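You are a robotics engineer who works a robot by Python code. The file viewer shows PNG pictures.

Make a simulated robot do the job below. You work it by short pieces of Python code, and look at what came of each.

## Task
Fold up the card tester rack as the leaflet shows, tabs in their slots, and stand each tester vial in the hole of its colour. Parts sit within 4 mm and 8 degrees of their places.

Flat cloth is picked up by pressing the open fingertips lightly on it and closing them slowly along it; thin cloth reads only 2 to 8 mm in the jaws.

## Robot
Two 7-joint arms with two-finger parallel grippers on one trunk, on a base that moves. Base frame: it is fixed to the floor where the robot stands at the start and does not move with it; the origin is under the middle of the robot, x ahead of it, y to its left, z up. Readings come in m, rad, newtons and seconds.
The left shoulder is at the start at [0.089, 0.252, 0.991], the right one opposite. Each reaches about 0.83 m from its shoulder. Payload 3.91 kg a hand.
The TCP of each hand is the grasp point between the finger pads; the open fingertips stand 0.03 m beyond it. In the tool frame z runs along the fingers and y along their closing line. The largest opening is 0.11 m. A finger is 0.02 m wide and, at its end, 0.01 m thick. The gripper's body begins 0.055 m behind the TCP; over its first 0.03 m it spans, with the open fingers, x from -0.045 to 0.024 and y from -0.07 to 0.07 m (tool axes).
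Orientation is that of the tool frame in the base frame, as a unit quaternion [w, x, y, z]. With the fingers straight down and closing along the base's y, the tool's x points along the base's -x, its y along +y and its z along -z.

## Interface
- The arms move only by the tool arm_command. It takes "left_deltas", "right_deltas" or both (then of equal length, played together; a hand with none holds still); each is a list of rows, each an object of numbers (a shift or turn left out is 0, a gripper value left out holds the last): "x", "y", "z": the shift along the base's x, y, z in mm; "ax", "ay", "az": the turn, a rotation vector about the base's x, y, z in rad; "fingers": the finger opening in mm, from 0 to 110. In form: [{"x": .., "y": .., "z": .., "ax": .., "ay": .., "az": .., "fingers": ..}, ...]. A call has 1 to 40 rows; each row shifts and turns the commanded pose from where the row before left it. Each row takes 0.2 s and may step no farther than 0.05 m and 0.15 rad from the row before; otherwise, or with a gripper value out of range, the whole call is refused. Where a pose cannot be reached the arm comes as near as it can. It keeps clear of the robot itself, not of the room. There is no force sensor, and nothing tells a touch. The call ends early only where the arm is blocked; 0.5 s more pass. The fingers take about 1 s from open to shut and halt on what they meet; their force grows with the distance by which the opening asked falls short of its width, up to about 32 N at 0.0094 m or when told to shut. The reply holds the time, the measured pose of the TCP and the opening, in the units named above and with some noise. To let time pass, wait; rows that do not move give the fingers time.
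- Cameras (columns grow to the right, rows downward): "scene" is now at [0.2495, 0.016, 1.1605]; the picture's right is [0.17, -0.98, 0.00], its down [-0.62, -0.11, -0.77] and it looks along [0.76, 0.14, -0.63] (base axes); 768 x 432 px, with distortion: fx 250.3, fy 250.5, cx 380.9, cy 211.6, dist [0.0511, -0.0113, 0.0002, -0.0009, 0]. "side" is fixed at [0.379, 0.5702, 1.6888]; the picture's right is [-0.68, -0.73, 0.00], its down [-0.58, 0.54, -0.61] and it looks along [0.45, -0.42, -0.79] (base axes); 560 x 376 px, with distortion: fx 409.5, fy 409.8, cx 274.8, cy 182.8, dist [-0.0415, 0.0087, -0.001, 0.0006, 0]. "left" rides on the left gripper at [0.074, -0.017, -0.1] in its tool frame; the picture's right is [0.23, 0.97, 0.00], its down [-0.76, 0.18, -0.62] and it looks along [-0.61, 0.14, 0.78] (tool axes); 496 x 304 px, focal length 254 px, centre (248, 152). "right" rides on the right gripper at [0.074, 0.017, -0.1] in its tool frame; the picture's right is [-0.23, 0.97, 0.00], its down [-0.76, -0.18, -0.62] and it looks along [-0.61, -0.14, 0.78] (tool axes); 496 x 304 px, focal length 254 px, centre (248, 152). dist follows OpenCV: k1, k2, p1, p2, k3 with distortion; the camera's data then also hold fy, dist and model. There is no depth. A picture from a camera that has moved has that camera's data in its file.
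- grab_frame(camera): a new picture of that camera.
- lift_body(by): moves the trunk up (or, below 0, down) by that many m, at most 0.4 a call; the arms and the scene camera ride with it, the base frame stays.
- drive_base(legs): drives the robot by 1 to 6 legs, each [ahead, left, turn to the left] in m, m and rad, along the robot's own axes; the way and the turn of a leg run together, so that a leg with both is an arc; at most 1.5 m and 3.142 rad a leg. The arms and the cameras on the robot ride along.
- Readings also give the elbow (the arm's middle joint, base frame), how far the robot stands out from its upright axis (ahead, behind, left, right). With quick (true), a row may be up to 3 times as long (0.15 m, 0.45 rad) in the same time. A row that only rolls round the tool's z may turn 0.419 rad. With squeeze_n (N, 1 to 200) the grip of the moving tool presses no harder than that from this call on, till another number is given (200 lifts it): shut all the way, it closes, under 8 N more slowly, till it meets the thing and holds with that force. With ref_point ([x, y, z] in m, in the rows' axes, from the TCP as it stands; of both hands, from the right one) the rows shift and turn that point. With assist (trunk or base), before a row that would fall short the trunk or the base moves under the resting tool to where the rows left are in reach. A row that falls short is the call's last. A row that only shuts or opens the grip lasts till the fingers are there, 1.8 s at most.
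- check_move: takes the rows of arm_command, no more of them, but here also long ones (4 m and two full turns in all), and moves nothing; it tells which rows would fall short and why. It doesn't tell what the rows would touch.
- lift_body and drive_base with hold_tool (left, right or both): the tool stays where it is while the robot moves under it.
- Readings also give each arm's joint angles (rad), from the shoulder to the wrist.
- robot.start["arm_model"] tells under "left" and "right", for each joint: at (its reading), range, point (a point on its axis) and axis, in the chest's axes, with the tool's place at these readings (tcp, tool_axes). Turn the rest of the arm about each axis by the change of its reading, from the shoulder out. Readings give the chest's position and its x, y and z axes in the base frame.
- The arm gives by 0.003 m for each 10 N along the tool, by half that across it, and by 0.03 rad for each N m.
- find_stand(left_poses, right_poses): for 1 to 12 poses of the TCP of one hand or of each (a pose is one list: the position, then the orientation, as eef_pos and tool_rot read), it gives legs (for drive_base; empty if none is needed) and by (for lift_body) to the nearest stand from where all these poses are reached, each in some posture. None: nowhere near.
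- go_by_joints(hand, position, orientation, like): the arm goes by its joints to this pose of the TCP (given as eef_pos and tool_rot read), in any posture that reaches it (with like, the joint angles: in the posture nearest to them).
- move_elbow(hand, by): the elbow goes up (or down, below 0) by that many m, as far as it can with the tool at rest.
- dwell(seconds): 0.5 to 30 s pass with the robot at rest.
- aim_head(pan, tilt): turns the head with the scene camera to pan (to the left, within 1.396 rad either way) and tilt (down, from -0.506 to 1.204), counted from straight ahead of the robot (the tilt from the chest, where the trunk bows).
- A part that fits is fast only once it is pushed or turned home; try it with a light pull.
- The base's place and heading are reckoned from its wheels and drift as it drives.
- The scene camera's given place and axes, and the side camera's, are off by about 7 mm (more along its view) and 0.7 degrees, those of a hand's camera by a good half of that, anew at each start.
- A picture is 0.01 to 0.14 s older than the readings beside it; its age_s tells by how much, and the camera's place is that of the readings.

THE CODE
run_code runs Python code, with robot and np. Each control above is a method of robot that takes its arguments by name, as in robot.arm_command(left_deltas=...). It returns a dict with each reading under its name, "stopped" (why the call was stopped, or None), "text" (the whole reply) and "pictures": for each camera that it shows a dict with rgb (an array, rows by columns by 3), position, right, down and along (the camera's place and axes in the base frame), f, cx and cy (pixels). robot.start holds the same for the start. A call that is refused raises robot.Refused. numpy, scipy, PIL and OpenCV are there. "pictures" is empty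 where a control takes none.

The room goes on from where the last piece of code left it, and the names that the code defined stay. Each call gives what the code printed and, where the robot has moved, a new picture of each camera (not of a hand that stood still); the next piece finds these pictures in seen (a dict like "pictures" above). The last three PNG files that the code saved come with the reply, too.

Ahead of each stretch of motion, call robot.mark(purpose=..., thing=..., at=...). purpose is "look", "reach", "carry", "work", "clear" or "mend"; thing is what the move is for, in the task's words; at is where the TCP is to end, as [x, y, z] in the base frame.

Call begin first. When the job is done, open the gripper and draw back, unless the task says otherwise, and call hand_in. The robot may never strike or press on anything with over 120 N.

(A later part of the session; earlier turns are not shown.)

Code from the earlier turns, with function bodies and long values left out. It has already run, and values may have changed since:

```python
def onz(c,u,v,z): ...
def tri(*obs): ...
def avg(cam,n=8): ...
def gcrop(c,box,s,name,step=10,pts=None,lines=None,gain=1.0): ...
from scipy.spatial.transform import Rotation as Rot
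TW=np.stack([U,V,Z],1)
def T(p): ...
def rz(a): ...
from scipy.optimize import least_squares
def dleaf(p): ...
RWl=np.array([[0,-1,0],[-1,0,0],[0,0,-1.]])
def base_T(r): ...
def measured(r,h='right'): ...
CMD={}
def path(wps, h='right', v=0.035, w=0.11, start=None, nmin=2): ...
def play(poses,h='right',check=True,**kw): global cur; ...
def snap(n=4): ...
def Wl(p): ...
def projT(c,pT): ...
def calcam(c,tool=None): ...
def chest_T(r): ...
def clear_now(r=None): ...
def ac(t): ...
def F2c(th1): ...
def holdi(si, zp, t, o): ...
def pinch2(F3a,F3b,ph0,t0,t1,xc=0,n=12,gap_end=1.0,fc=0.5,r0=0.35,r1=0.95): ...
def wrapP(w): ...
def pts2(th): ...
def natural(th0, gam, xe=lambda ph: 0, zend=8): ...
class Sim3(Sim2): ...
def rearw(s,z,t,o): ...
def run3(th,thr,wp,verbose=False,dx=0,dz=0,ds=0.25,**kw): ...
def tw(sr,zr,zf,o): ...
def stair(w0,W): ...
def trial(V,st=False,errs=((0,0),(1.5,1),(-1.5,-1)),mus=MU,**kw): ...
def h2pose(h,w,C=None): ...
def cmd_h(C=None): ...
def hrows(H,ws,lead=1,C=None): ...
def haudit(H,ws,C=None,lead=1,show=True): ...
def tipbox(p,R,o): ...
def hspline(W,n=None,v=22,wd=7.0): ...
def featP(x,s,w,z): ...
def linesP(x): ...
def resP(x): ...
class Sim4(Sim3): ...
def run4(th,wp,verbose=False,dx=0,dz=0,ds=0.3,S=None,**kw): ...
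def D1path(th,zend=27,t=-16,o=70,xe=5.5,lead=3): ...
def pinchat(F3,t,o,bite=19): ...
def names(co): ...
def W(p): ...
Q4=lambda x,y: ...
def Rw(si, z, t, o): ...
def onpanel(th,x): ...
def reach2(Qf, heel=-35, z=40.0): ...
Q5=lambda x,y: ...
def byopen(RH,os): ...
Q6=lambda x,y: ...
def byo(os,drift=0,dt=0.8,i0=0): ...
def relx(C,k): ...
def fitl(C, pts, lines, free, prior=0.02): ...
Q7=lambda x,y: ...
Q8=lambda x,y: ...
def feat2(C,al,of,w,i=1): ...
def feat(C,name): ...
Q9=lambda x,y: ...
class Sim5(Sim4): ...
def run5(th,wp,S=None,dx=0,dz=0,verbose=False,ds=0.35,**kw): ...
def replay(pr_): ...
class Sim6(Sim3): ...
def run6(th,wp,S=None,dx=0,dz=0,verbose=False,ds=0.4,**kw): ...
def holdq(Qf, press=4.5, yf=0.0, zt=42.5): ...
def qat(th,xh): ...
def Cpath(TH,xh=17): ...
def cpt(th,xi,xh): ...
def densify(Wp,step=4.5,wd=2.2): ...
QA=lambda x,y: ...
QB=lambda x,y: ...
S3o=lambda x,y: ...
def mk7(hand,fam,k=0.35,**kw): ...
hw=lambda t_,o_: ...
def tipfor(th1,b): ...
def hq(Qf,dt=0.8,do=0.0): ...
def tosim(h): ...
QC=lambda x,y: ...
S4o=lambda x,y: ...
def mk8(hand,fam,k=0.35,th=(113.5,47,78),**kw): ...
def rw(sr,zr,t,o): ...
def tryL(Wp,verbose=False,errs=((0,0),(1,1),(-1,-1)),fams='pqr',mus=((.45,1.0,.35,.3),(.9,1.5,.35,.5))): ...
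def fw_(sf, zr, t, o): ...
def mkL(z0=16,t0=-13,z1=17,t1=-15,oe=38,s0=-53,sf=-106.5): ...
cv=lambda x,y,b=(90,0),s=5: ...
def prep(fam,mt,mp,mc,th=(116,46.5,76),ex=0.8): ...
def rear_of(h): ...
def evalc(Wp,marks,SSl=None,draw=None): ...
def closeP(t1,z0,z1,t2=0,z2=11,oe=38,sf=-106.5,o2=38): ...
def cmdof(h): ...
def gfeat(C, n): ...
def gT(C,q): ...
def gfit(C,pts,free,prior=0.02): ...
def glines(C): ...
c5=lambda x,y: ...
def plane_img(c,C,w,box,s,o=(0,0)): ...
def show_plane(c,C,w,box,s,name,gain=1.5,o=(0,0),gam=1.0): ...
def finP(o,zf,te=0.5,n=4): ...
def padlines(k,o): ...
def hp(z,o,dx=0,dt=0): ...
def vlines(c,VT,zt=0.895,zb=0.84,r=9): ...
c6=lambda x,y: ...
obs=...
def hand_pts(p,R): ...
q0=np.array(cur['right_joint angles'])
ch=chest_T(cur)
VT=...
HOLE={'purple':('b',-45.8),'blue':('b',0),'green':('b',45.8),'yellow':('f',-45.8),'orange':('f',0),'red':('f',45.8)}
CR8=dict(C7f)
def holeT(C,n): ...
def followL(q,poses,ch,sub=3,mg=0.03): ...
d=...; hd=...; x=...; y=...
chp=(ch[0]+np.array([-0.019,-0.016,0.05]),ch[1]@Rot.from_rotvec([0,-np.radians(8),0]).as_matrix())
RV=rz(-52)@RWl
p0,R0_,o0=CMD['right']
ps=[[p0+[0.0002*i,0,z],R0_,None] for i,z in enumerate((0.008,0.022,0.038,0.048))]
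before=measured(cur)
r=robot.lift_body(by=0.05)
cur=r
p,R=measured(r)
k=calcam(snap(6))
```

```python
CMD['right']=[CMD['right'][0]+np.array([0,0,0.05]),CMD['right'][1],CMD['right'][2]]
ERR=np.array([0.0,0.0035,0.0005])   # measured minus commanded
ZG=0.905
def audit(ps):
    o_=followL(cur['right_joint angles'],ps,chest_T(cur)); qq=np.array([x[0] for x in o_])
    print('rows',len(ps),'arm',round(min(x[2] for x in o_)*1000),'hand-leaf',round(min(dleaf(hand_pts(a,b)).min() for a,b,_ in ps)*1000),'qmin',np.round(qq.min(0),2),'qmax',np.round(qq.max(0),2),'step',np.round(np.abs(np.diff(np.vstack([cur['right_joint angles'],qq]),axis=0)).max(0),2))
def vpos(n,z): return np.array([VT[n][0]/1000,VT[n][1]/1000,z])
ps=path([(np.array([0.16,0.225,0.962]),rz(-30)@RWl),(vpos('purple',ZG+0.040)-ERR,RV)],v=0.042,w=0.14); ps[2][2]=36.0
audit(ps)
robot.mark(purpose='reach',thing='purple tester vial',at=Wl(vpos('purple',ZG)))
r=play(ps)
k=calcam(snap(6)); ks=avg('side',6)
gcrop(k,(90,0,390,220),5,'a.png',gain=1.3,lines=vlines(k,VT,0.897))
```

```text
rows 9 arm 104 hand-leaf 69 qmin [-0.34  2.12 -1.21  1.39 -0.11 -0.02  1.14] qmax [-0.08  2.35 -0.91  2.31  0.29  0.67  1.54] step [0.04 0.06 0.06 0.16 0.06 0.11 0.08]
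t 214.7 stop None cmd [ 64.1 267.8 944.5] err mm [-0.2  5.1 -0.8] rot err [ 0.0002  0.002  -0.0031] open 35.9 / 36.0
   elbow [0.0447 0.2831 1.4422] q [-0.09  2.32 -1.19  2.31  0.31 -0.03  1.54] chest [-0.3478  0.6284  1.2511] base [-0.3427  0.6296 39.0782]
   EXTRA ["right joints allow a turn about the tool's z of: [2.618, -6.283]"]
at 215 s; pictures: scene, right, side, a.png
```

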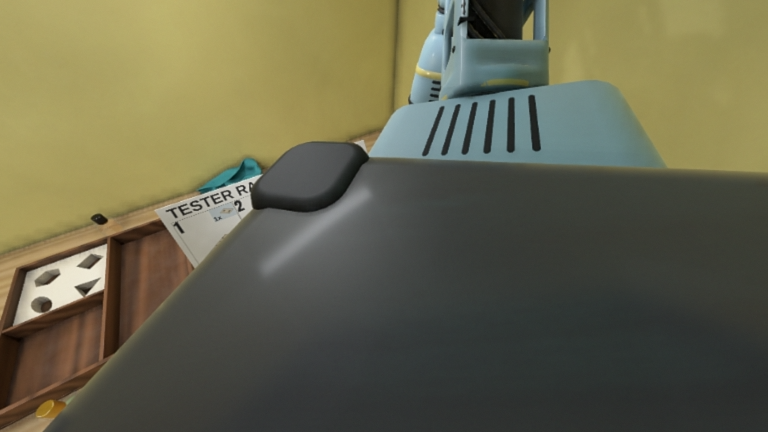

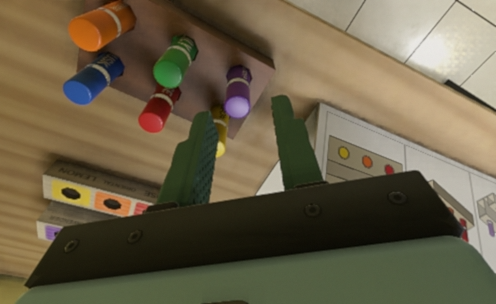

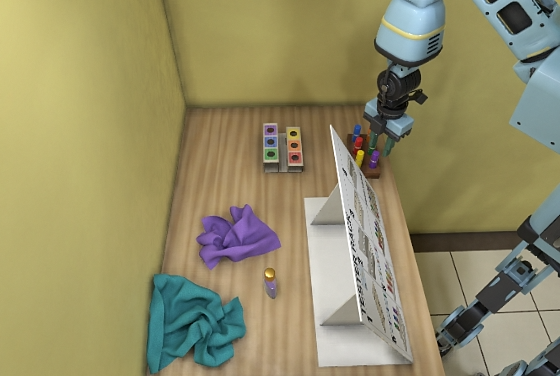

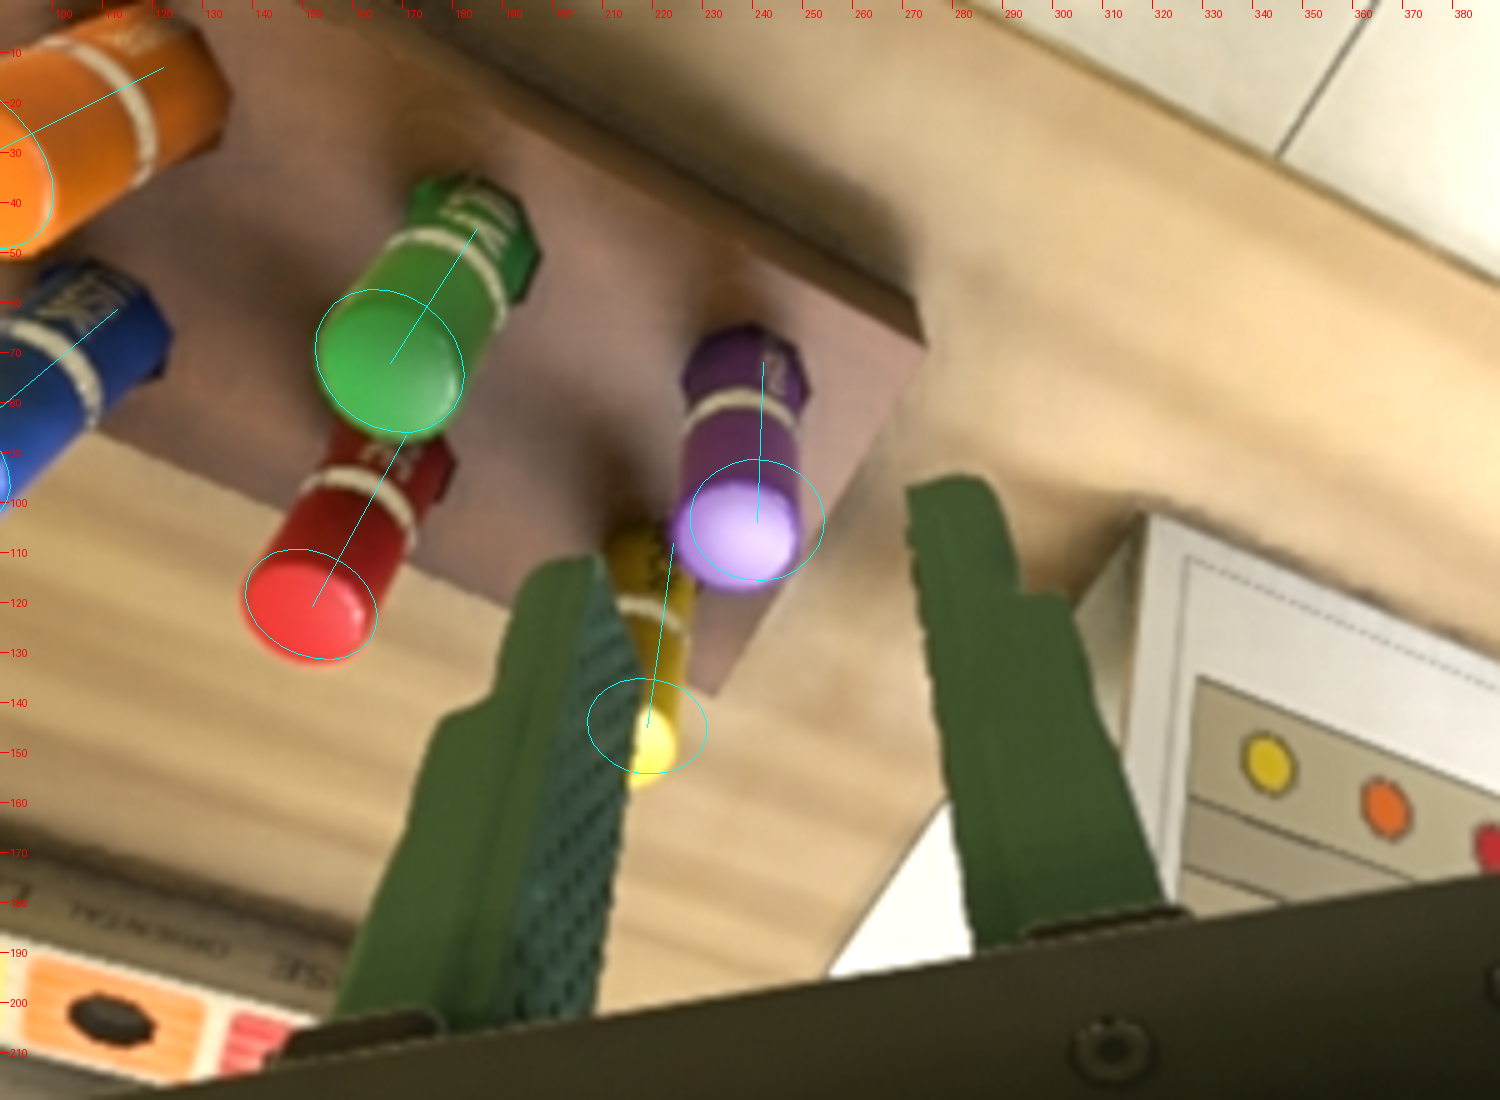

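```python
kH=k
gcrop(k,(50,0,270,170),6.5,'a.png',gain=1.3)
def cyl_lines(c,p0,ax,L,r):
    # silhouette of a cylinder from p0 along ax (unit), length L, radius r (m)
    cam=T(c['position']); e1=np.cross(ax,p0-cam); e1/=np.linalg.norm(e1); e2=np.cross(e1,ax); th=np.radians(np.arange(0,361,10))
    ring=lambda q:q+r*(np.cos(th)[:,None]*e1+np.sin(th)[:,None]*e2)
    return [projT(c,ring(p0)),projT(c,ring(p0+ax*L)),projT(c,[p0+r*e1,p0+ax*L+r*e1]),projT(c,[p0-r*e1,p0+ax*L-r*e1])]
for n,px in (('purple',cv(737,533)),('green',cv(388,368)),('red',cv(308,612)),('yellow',cv(618,742))):
    p,res=tri(*obs[n],(k,*px)); print(n,'tri',np.round(T(p)*1000,1),res,'on z',np.round(T(onz(k,*px,0.8965))*1000,1))
```

```text
purple tri [ 66.3 269.5 897.6] [0.4, 0.7, 0.6, 0.2] on z [ 67.  269.5 896.5]
green tri [ 63.3 221.3 897.5] [0.2, 0.1, 0.1] on z [ 63.8 221.2 896.5]
red tri [102.6 219.3 897.5] [0.4, 0.1, 0.2, 0.2] on z [103.5 219.3 896.5]
yellow tri [106.2 266.8 897.8] [0.4, 0.4, 0.1] on z [107.3 267.  896.5]
at 215 s; pictures: a.png
```

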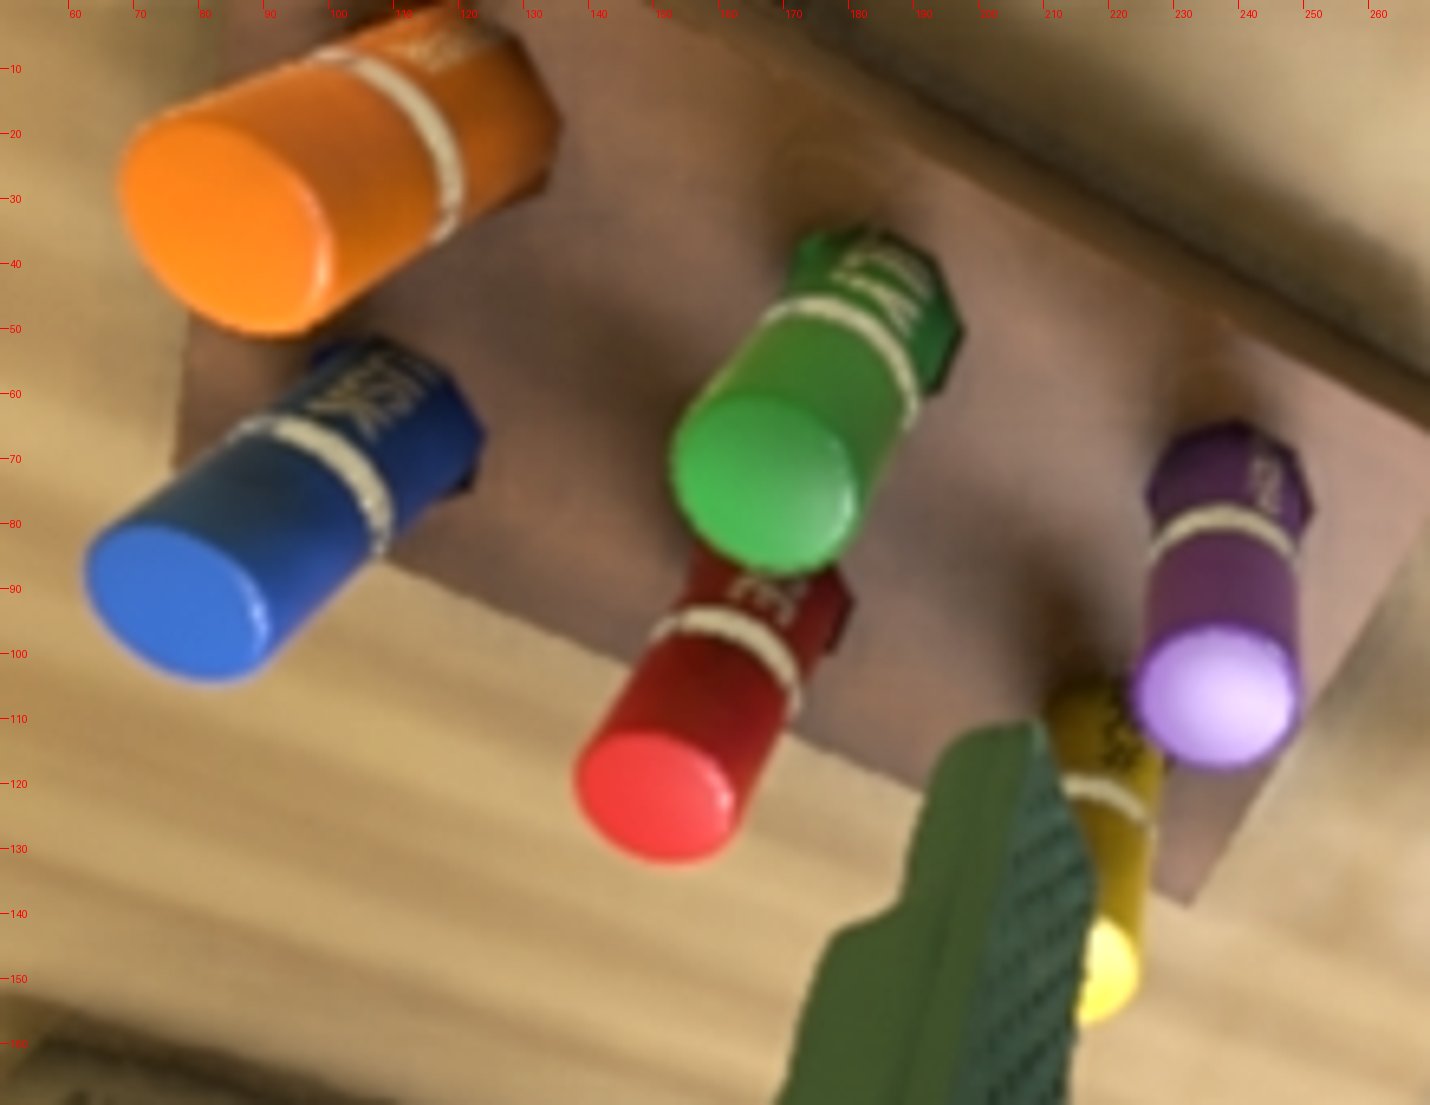

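```python
ZTOP=0.8976
c65=lambda x,y:cv(x,y,(50,0),6.5)
for n,px in (('orange',(226,226)),('blue',(178,602)),('green',(765,482)),('red',(657,798)),('purple',(1218,695))):
    q=T(onz(kH,*c65(*px),ZTOP-0.0003))*1000; VT[n]=(q[0],q[1])
VT['yellow']=(106.3,266.9); print({n:np.round(v,1) for n,v in VT.items()})
def errnow(): return measured(cur)[0]-CMD['right'][0]
e=errnow(); tgt=vpos('purple',ZG)-e
ps=path([(tgt+[0,0,0.027],RV),(tgt,RV)],v=0.016,nmin=4); audit(ps)
r=play(ps)
k=calcam(snap(4))
gcrop(k,(140,20,340,200),6,'a.png',gain=1.3,lines=vlines(k,VT,ZTOP))
print(np.round((measured(cur)[0]-vpos('purple',ZG))*1000,1))
```

```text
{'yellow': array([106.3, 266.9]), 'red': array([103.3, 219.1]), 'blue': array([100. , 171.3]), 'purple': array([ 66.8, 269.5]), 'green': array([ 63.8, 221.5]), 'orange': array([ 60.5, 173.8])}
rows 4 arm 110 hand-leaf 64 qmin [-0.13  2.18 -1.2   2.23  0.3  -0.08  1.52] qmax [-0.09  2.29 -1.17  2.28  0.3  -0.02  1.53] step [0.02 0.04 0.02 0.03 0.01 0.03 0.01]
t 215.9 stop None cmd [ 67.  264.4 905.8] err mm [ 0.   2.7 -1.3] rot err [ 0.0002  0.002  -0.0031] open 35.9 / 36.0
   elbow [0.0599 0.2625 1.4066] q [-0.14  2.18 -1.15  2.24  0.31 -0.1   1.52] chest [-0.348   0.6282  1.2512] base [-0.3426  0.6295 39.0782]
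   EXTRA ["right joints allow a turn about the tool's z of: [2.618, -6.283]"]
[ 0.2 -2.4 -0.5]
at 216 s; pictures: scene, right, side, a.png
```

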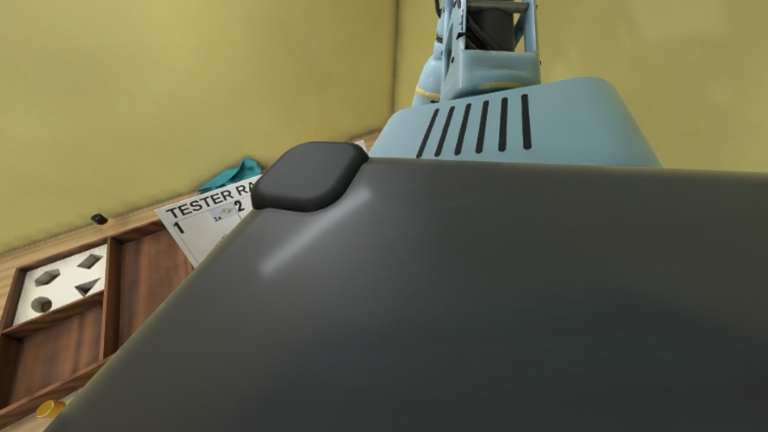

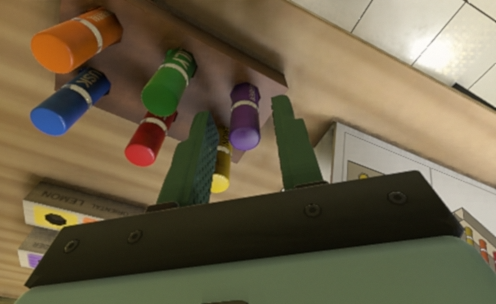

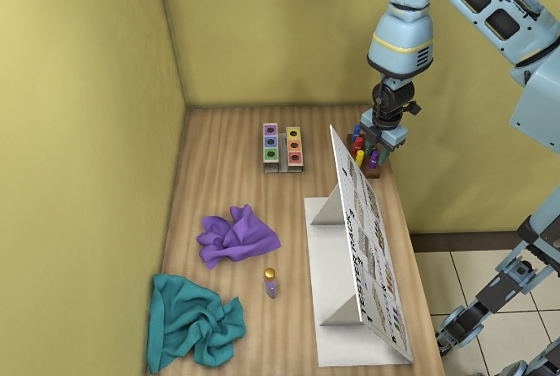

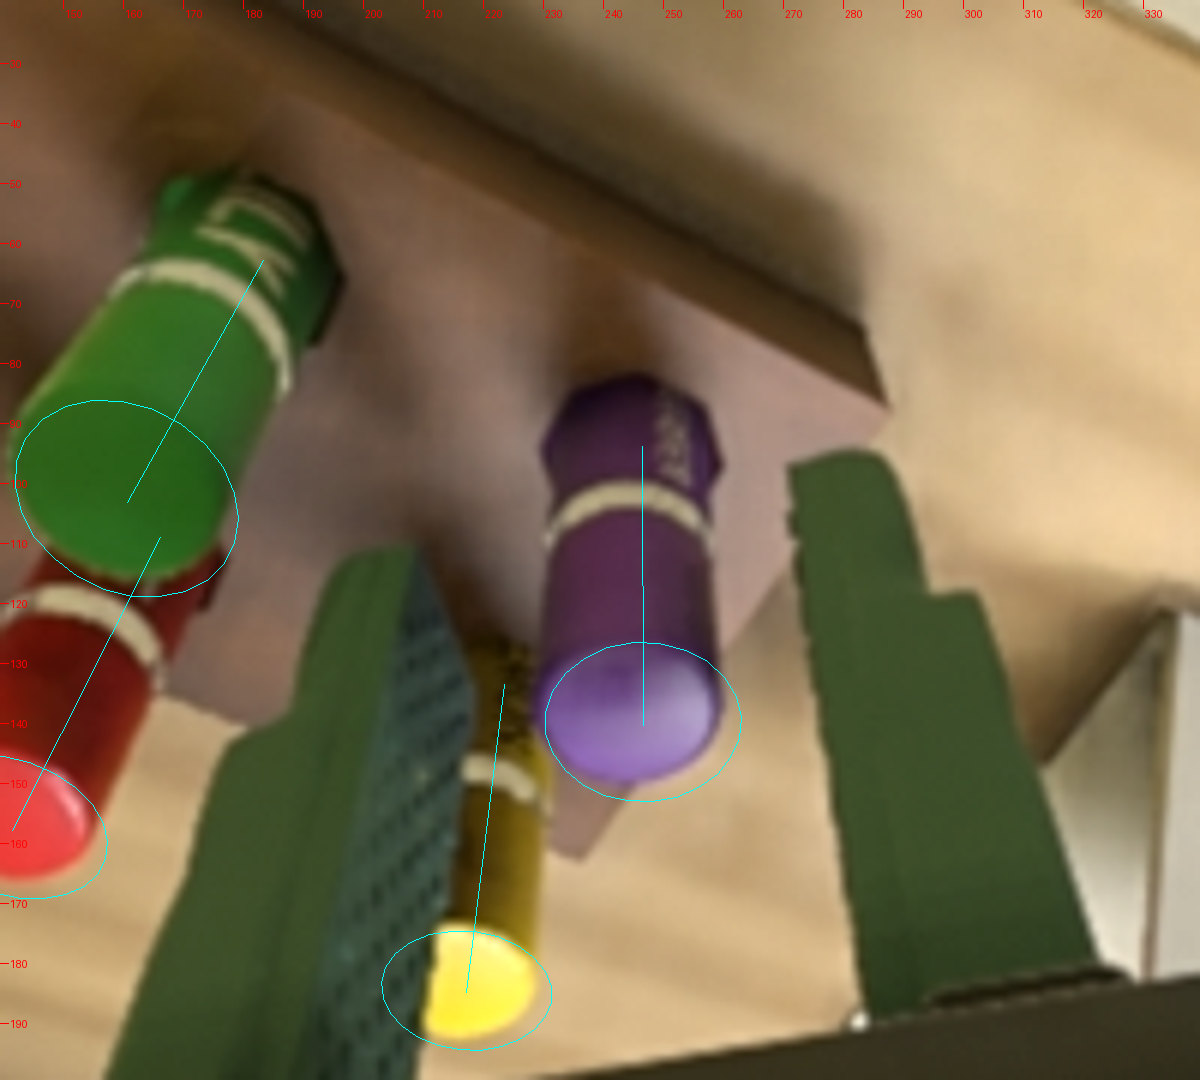

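```python
def intool(c,px,z):
    q=T(onz(c,*px,z)); p,R=c['tool']; return (q-p)@R*1000
c6b=lambda x,y:cv(x,y,(140,20),6)
print(intool(k,c6b(628,714),ZTOP-0.0005), T(onz(k,*c6b(628,714),ZTOP-0.0005)))
print(np.round(RV,2))
```

```text
[-0.1256  0.8861  7.4011] [0.0665 0.2678 0.8971]
[[-0.79 -0.62  0.  ]
 [-0.62  0.79  0.  ]
 [ 0.    0.   -1.  ]]
at 216 s; pictures: none, as the robot has not moved
```

```python
pg=CMD['right'][0]+RV@np.array([0,0.0008,0])
r=play([[pg,RV,13.5],[pg+[0,0,1e-4],RV,None]])
assert 0.015<r['right_opening']<0.020, 'no vial in the jaws'
kg=calcam(snap(4))
def carry(n,zh,C,off_=np.zeros(3)):
    p0=CMD['right'][0]; hT=holeT(C,n); pe=np.array([hT[0],hT[1],zh])-off_; d=pe-p0; d[2]=0; d/=np.linalg.norm(d)
    return path([(p0+[0,0,0.030],RV),(p0+[0,0,0.066]+d*0.002,RV),(p0+[0,0,0.084]+d*0.022,RV),(p0+[0,0,0.088]+d*0.07,RV),(np.array([pe[0],pe[1],p0[2]+0.082])-d*0.035,RV),(pe,RV)],v=0.038)
ps=carry('purple',0.9615,CR8,np.array([0,0.003,0])); audit(ps)
print(np.round([x[0]*1000 for x in ps],0))
robot.mark(purpose='carry',thing='purple tester vial',at=Wl(np.r_[holeT(CR8,'purple')[:2],ZG]))
r=play(ps)
k=calcam(snap(8)); ks=avg('side',4)
gcrop(k,(140,20,340,200),6,'a.png',gain=1.3,lines=[projT(k,l) for l in glines(CR8)])
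gcrop(kg,(140,20,340,200),6,'b.png',gain=1.3)
```

```text
t 216.6 stop None cmd [ 66.5 265.  905.9] err mm [0.1 3.3 0.3] rot err [-0.0018  0.0022 -0.0031] open 17.1 / 13.5
   elbow [0.0599 0.2625 1.4066] q [-0.14  2.18 -1.15  2.24  0.31 -0.1   1.52] chest [-0.3481  0.6283  1.2512] base [-0.3426  0.6295 39.0782]
   EXTRA ["right joints allow a turn about the tool's z of: [2.618, -6.283]"]
rows 14 arm 94 hand-leaf 56 qmin [-0.84  2.08 -1.23  0.88  0.25 -0.06  1.52] qmax [-0.07  2.47 -0.7   2.31  0.32  0.97  1.84] step [0.12 0.11 0.11 0.18 0.02 0.12 0.04]
[[ 66. 265. 916.]
 [ 66. 265. 938.]
 [ 68. 264. 970.]
 [ 88. 255. 990.]
 [117. 243. 994.]
 [147. 230. 994.]
 [177. 216. 994.]
 [207. 203. 993.]
 [237. 190. 992.]
 [266. 177. 991.]
 [294. 165. 989.]
 [319. 154. 984.]
 [334. 147. 970.]
 [342. 143. 962.]]
t 219.8 stop None cmd [341.8 143.5 961.5] err mm [-2.   4.3 -0.2] rot err [ 0.0002  0.002  -0.0031] open 17.1 / 13.5
   elbow [0.1205 0.3    1.3096] q [-0.82  2.09 -0.7   0.91  0.22  0.94  1.85] chest [-0.3485  0.6268  1.2524] base [-0.3426  0.6295 39.0782]
   EXTRA ["right joints allow a turn about the tool's z of: [1.396, -5.236]"]
at 220 s; pictures: scene, right, side, a.png, b.png
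```

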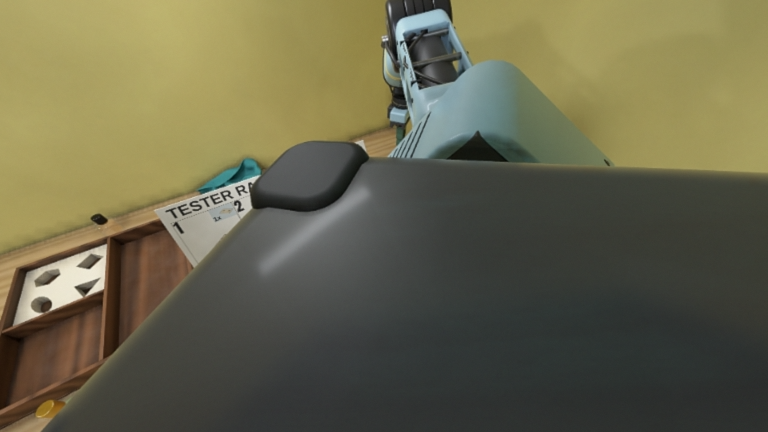

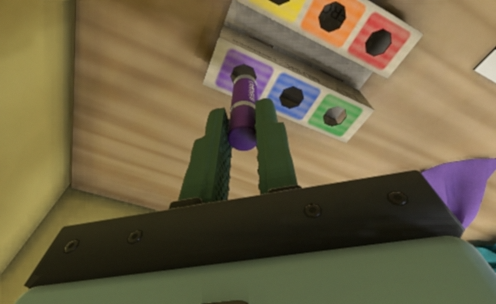

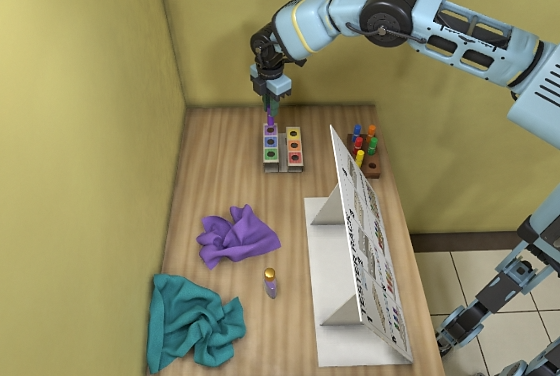

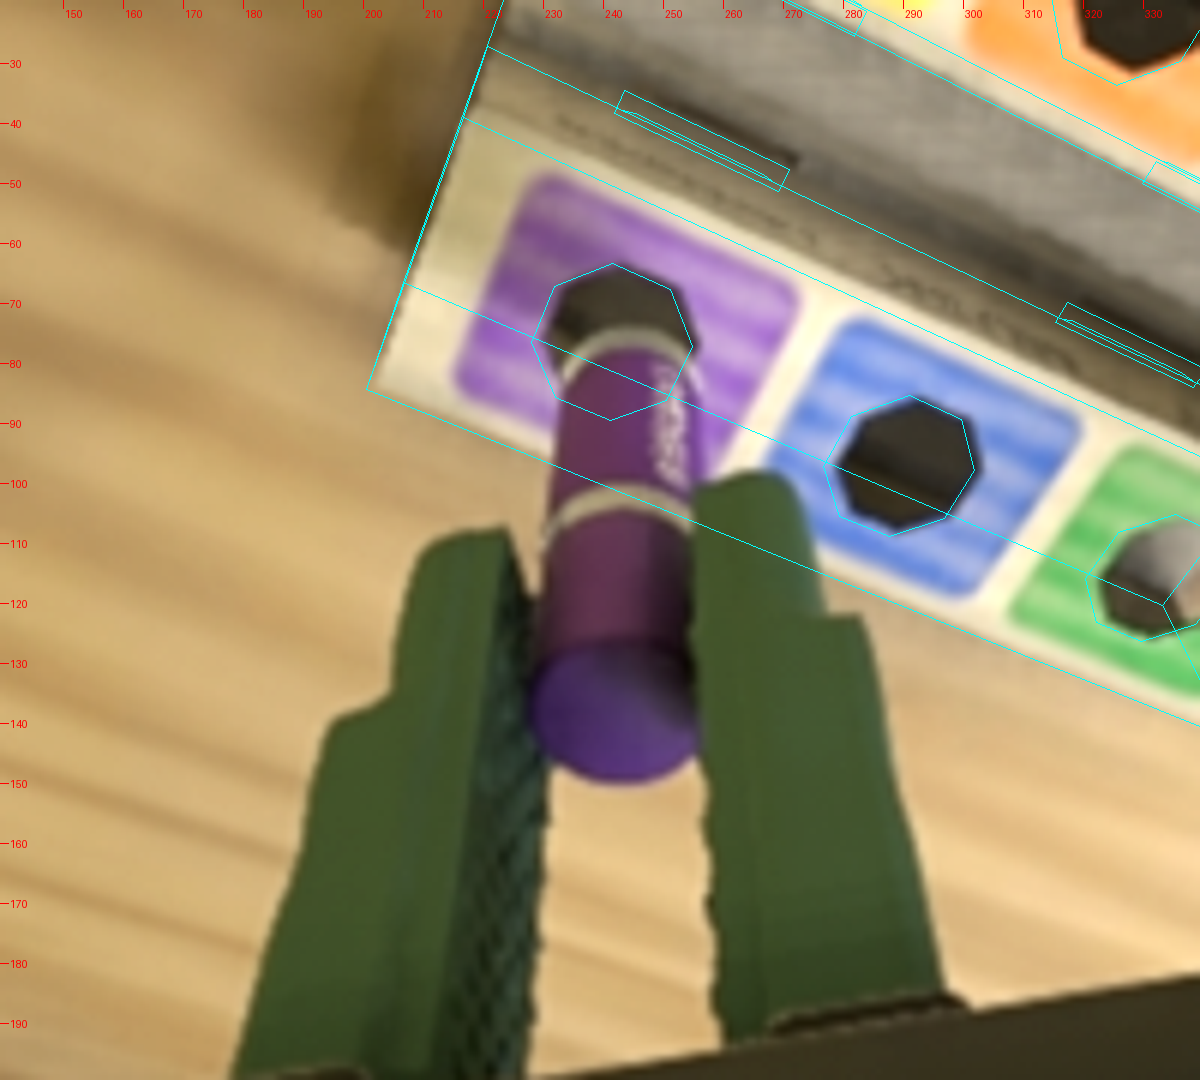

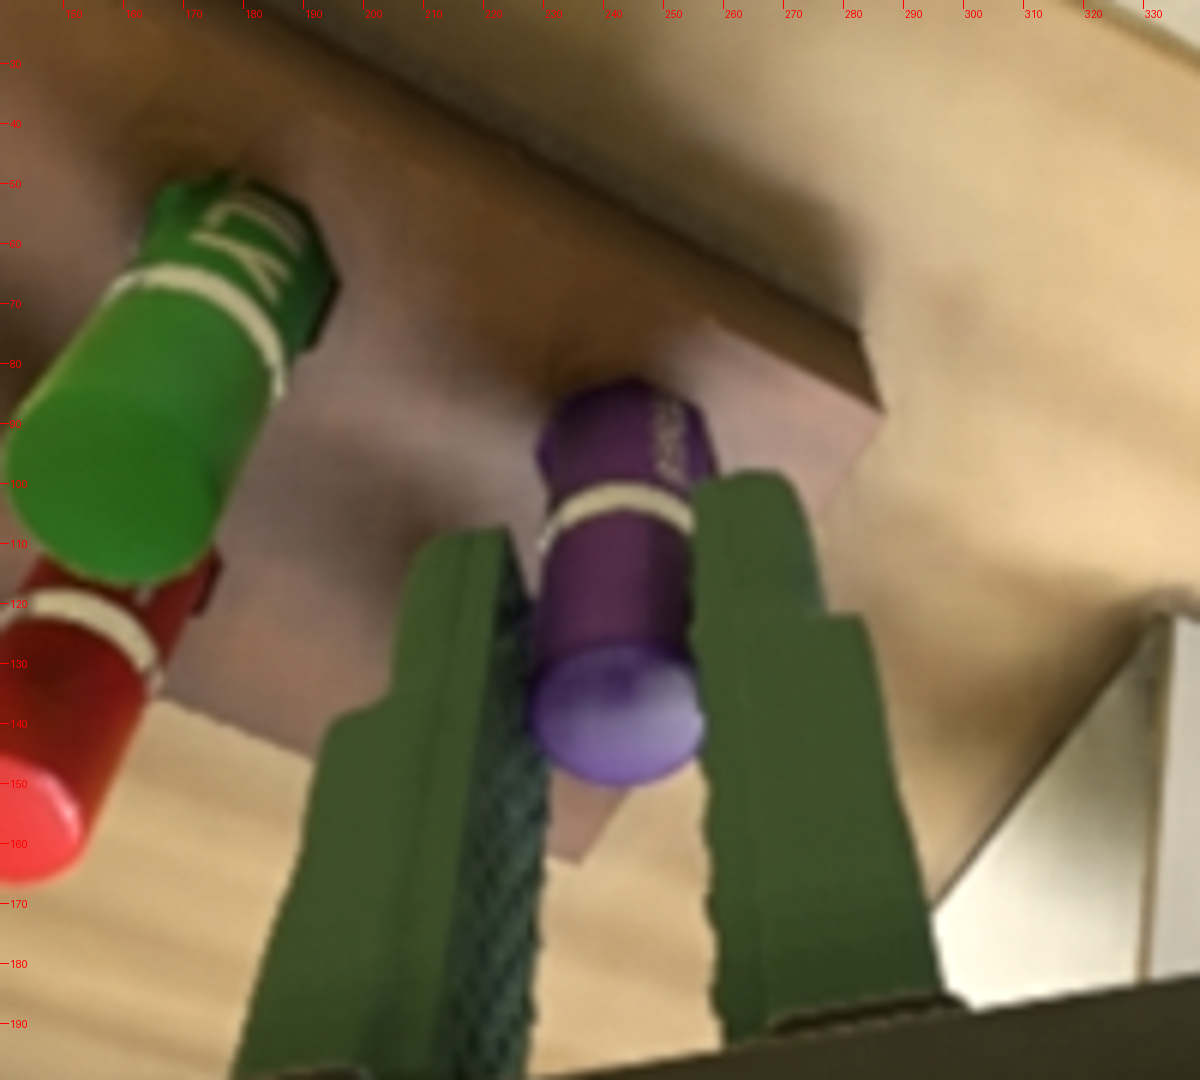

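```python
from scipy.ndimage import map_coordinates
def octfit(c,C,n,skip=None,show=None):
    # centre (T, mm) of a rack hole from its octagon's edges; skip(px)->True drops hidden samples
    h0_=holeT(C,n); img=c['rgb'].astype(float); g=img.max(2); cen=h0_.copy(); Rz=rz(C['yaw'])
    for it in range(3):
        A_=[];b_=[];pp=[]
        for j in range(8):
            nn=Rz@np.array([np.cos(j*np.pi/4),np.sin(j*np.pi/4),0]); tt=np.array([-nn[1],nn[0],0])
            for t_ in (-2.2,-0.8,0.8,2.2):
                rr=np.arange(7.0,13.6,0.1); px=projT(c,cen+(rr[:,None]*nn+t_*tt)/1000)
                if px.min()<1 or px[:,0].max()>494 or (skip is not None and any(skip(q) for q in px[::16])): continue
                pr=map_coordinates(g,[px[:,1],px[:,0]],order=1); dg=np.convolve(np.gradient(pr),np.hanning(13)/6,'same'); dg[:6]=dg[-6:]=0; m=dg.argmax()
                if dg[m]<1.0: continue
                w_=np.clip(dg-0.5*dg[m],0,None)*(np.abs(np.arange(len(dg))-m)<12); r_=(rr*w_).sum()/w_.sum(); A_.append([nn[0],nn[1],1]); b_.append(r_); pp.append(projT(c,cen+(r_*nn+t_*tt)/1000)[0])
        if len(b_)<8: return None
        A_=np.array(A_);b_=np.array(b_); f=least_squares(lambda x:np.r_[A_@x-b_,(x[2]-10.15)*3],[0,0,10.15],loss='soft_l1',f_scale=0.2); cen[:2]+=f.x[:2]/1000
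    if show is not None: show+=pp
    return cen*1000,round(f.x[2],2),len(b_),round(float(np.std(f.fun)),2)
def vial_lines(c,xy=(0,0),ztop=7.3,L=75,r=8.6):
    p,R=c['tool']; return cyl_lines(c,p+R@np.array([xy[0],xy[1],ztop])/1000,R[:,2],L/1000,r/1000)
def hidden(q): return (228<q[0]<260 and q[1]>72.5) or (q[1]>96 and 195<q[0]<280+max(0,q[1]-120)*0.2)
sh=[]
for n in HOLE:
    o_=octfit(k,CR8,n,hidden,sh)
    if o_: print(n,np.round(o_[0]-holeT(CR8,n)*1000,2),o_[1:],'in tool',np.round((o_[0]-k['tool'][0]*1000)@k['tool'][1],2))
gcrop(k,(200,50,310,160),10,'a.png',gain=1.6,lines=vial_lines(k),pts=sh)
```

```text
purple [-1.31  0.84  0.  ] (np.float64(10.15), 11, 0.05) in tool [-0.43 -0.9  96.55]
blue [-1.15  0.92  0.  ] (np.float64(9.95), 28, 0.13) in tool [-28.5   35.39  96.56]
green [-1.11  1.18  0.  ] (np.float64(10.23), 31, 0.16) in tool [-56.59  71.89  96.57]
orange [-1.96  1.2   0.  ] (np.float64(10.01), 24, 0.11) in tool [ 23.72  75.84 112.75]
red [-1.74  1.5   0.  ] (np.float64(10.11), 32, 0.06) in tool [ -4.53 112.26 112.76]
at 220 s; pictures: a.png
```

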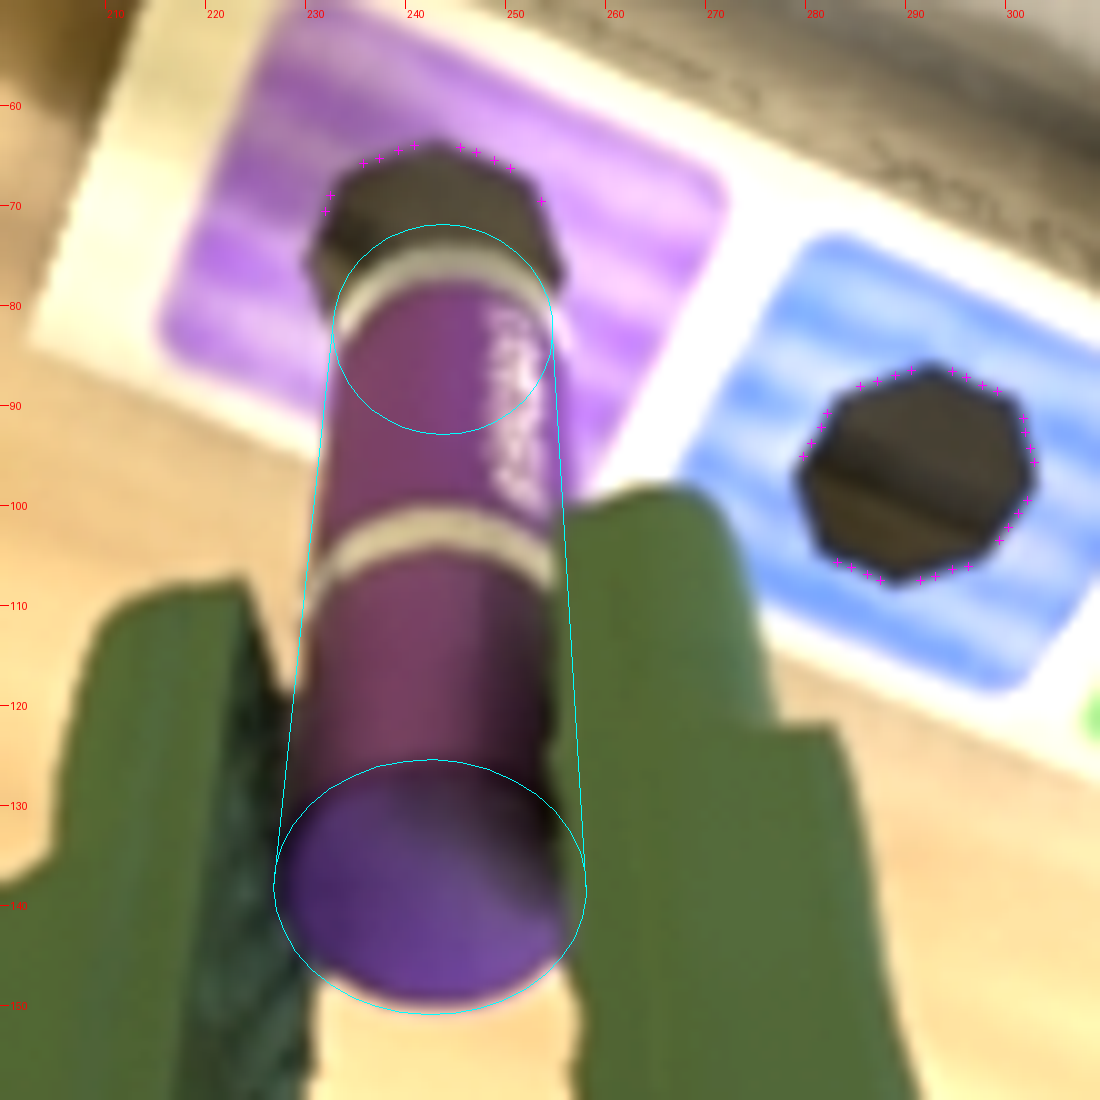

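```python
p0=CMD['right'][0]; pt=p0+RV@np.array([-0.0002,-0.001,0.0135])
ps=[[p0+(pt-p0)*f,RV,None] for f in (0.3,0.75,1.0)]
r=play(ps)
k=calcam(snap(8))
sh=[]
def hidden(q): return (229<q[0]<259 and q[1]>73) or (q[1]>96 and 195<q[0]<280+max(0,q[1]-120)*0.2)
for n in HOLE:
    o_=octfit(k,CR8,n,hidden,sh)
    if o_: print(n,np.round(o_[0]-holeT(CR8,n)*1000,2),o_[1:],'in tool',np.round((o_[0]-k['tool'][0]*1000)@k['tool'][1],2))
gcrop(k,(200,50,310,160),10,'a.png',gain=1.6,lines=vial_lines(k,L=72),pts=sh)
```

```text
t 220.9 stop None cmd [342.6 142.8 948. ] err mm [0.5 4.  1.1] rot err [-0.0018  0.0022 -0.0031] open 17.1 / 13.5
   elbow [0.1224 0.2966 1.294 ] q [-0.88  2.07 -0.64  0.88  0.22  0.94  1.86] chest [-0.3484  0.6269  1.2524] base [-0.3426  0.6295 39.0782]
   EXTRA ["right joints allow a turn about the tool's z of: [1.396, -5.236]"]
blue [0.84 0.34 0.  ] (np.float64(10.0), 26, 0.12) in tool [-27.76  36.64  84.27]
green [0.93 0.61 0.  ] (np.float64(10.2), 32, 0.14) in tool [-55.89  73.13  84.19]
orange [-0.11  0.68  0.  ] (np.float64(10.04), 24, 0.09) in tool [ 24.51  77.25 100.48]
red [0.09 1.1  0.  ] (np.float64(10.15), 32, 0.06) in tool [ -3.8  113.79 100.4 ]
at 221 s; pictures: scene, right, side, a.png
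```

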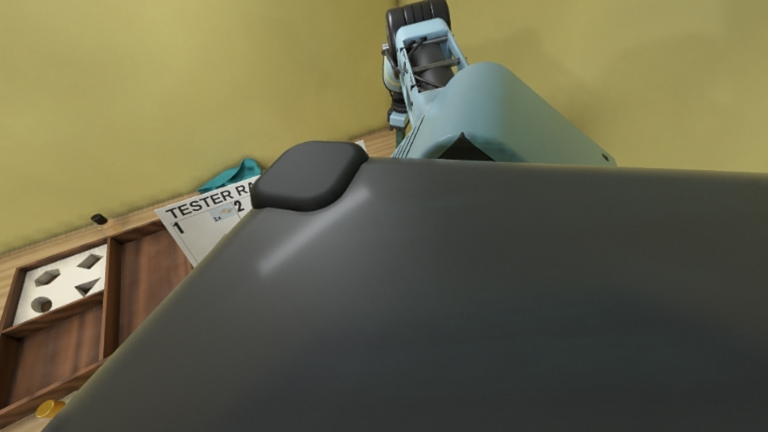

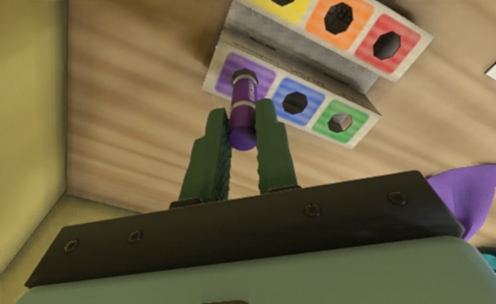

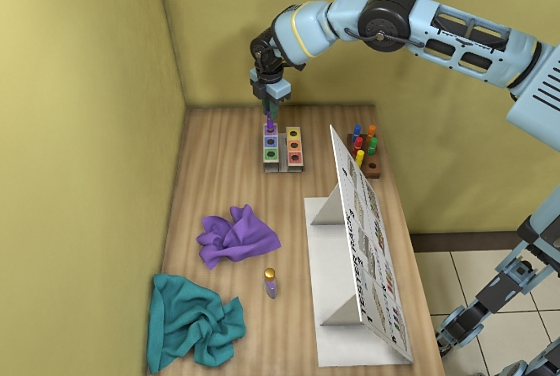

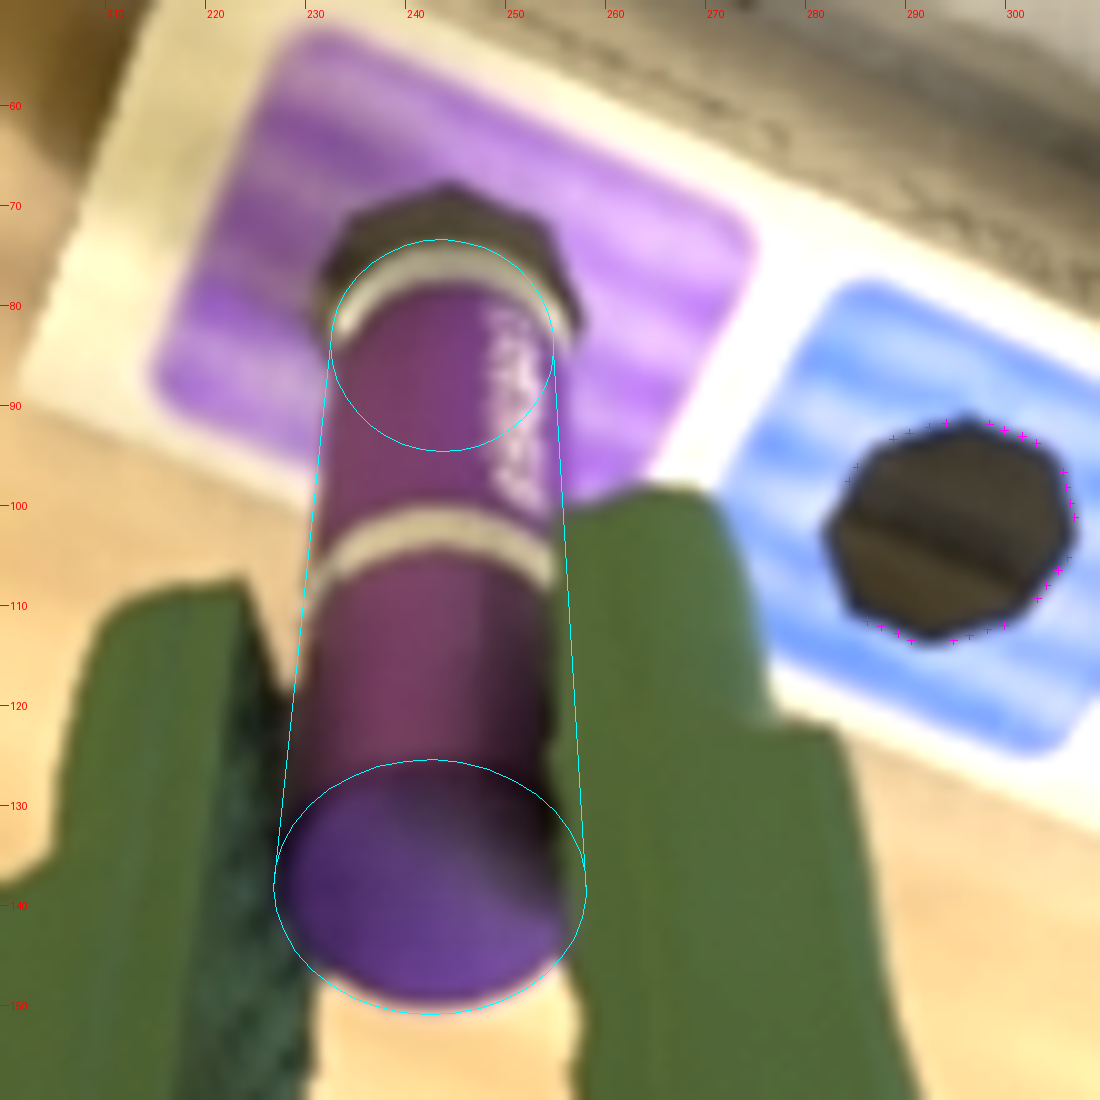

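```python
k_pre=k
p0=CMD['right'][0]; pt=np.array([p0[0],p0[1],0.9037])+RV@np.array([0,0.0002,0])
ps=[[p0+(pt-p0)*f,RV,None] for f in (0.09,0.28,0.58,0.84,0.96,1.0)]
r=play(ps)
k=calcam(snap(8)); ks=avg('side',4)
sh=[]
def hidden(q): return (224<q[0]<262 and q[1]>73) or (q[1]>96 and 195<q[0]<280+max(0,q[1]-120)*0.2)
for n in HOLE:
    o_=octfit(k,CR8,n,hidden,sh)
    if o_: print(n,np.round(o_[0]-holeT(CR8,n)*1000,2),o_[1:],'in tool',np.round((o_[0]-k['tool'][0]*1000)@k['tool'][1],2))
gcrop(k,(200,50,310,160),10,'a.png',gain=1.6,lines=vial_lines(k,L=72),pts=sh)
```

```text
t 222.6 stop None cmd [342.5 143.  903.7] err mm [-0.5  3.1 -0.3] rot err [-0.0018  0.0022 -0.0031] open 17.1 / 13.5
   elbow [0.1224 0.2902 1.2578] q [-1.09  2.   -0.4   0.78  0.17  0.92  1.89] chest [-0.3479  0.6272  1.2506] base [-0.3426  0.6295 39.0782]
   EXTRA ["right joints allow a turn about the tool's z of: [1.222, -5.236]"]
blue [-1.3 -0.9  0. ] (np.float64(9.94), 32, 0.13) in tool [-26.59  36.85  38.57]
green [-1.23 -1.01  0.  ] (np.float64(10.13), 32, 0.39) in tool [-54.48  73.04  38.49]
yellow [-1.99 -0.33  0.  ] (np.float64(10.14), 13, 0.05) in tool [53.22 41.16 54.86]
orange [-1.72 -0.43  0.  ] (np.float64(10.03), 32, 0.08) in tool [25.18 77.23 54.78]
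red [-1.47 -0.42  0.  ] (np.float64(10.14), 32, 0.09) in tool [ -2.91 113.41  54.7 ]
at 223 s; pictures: scene, right, side, a.png
```

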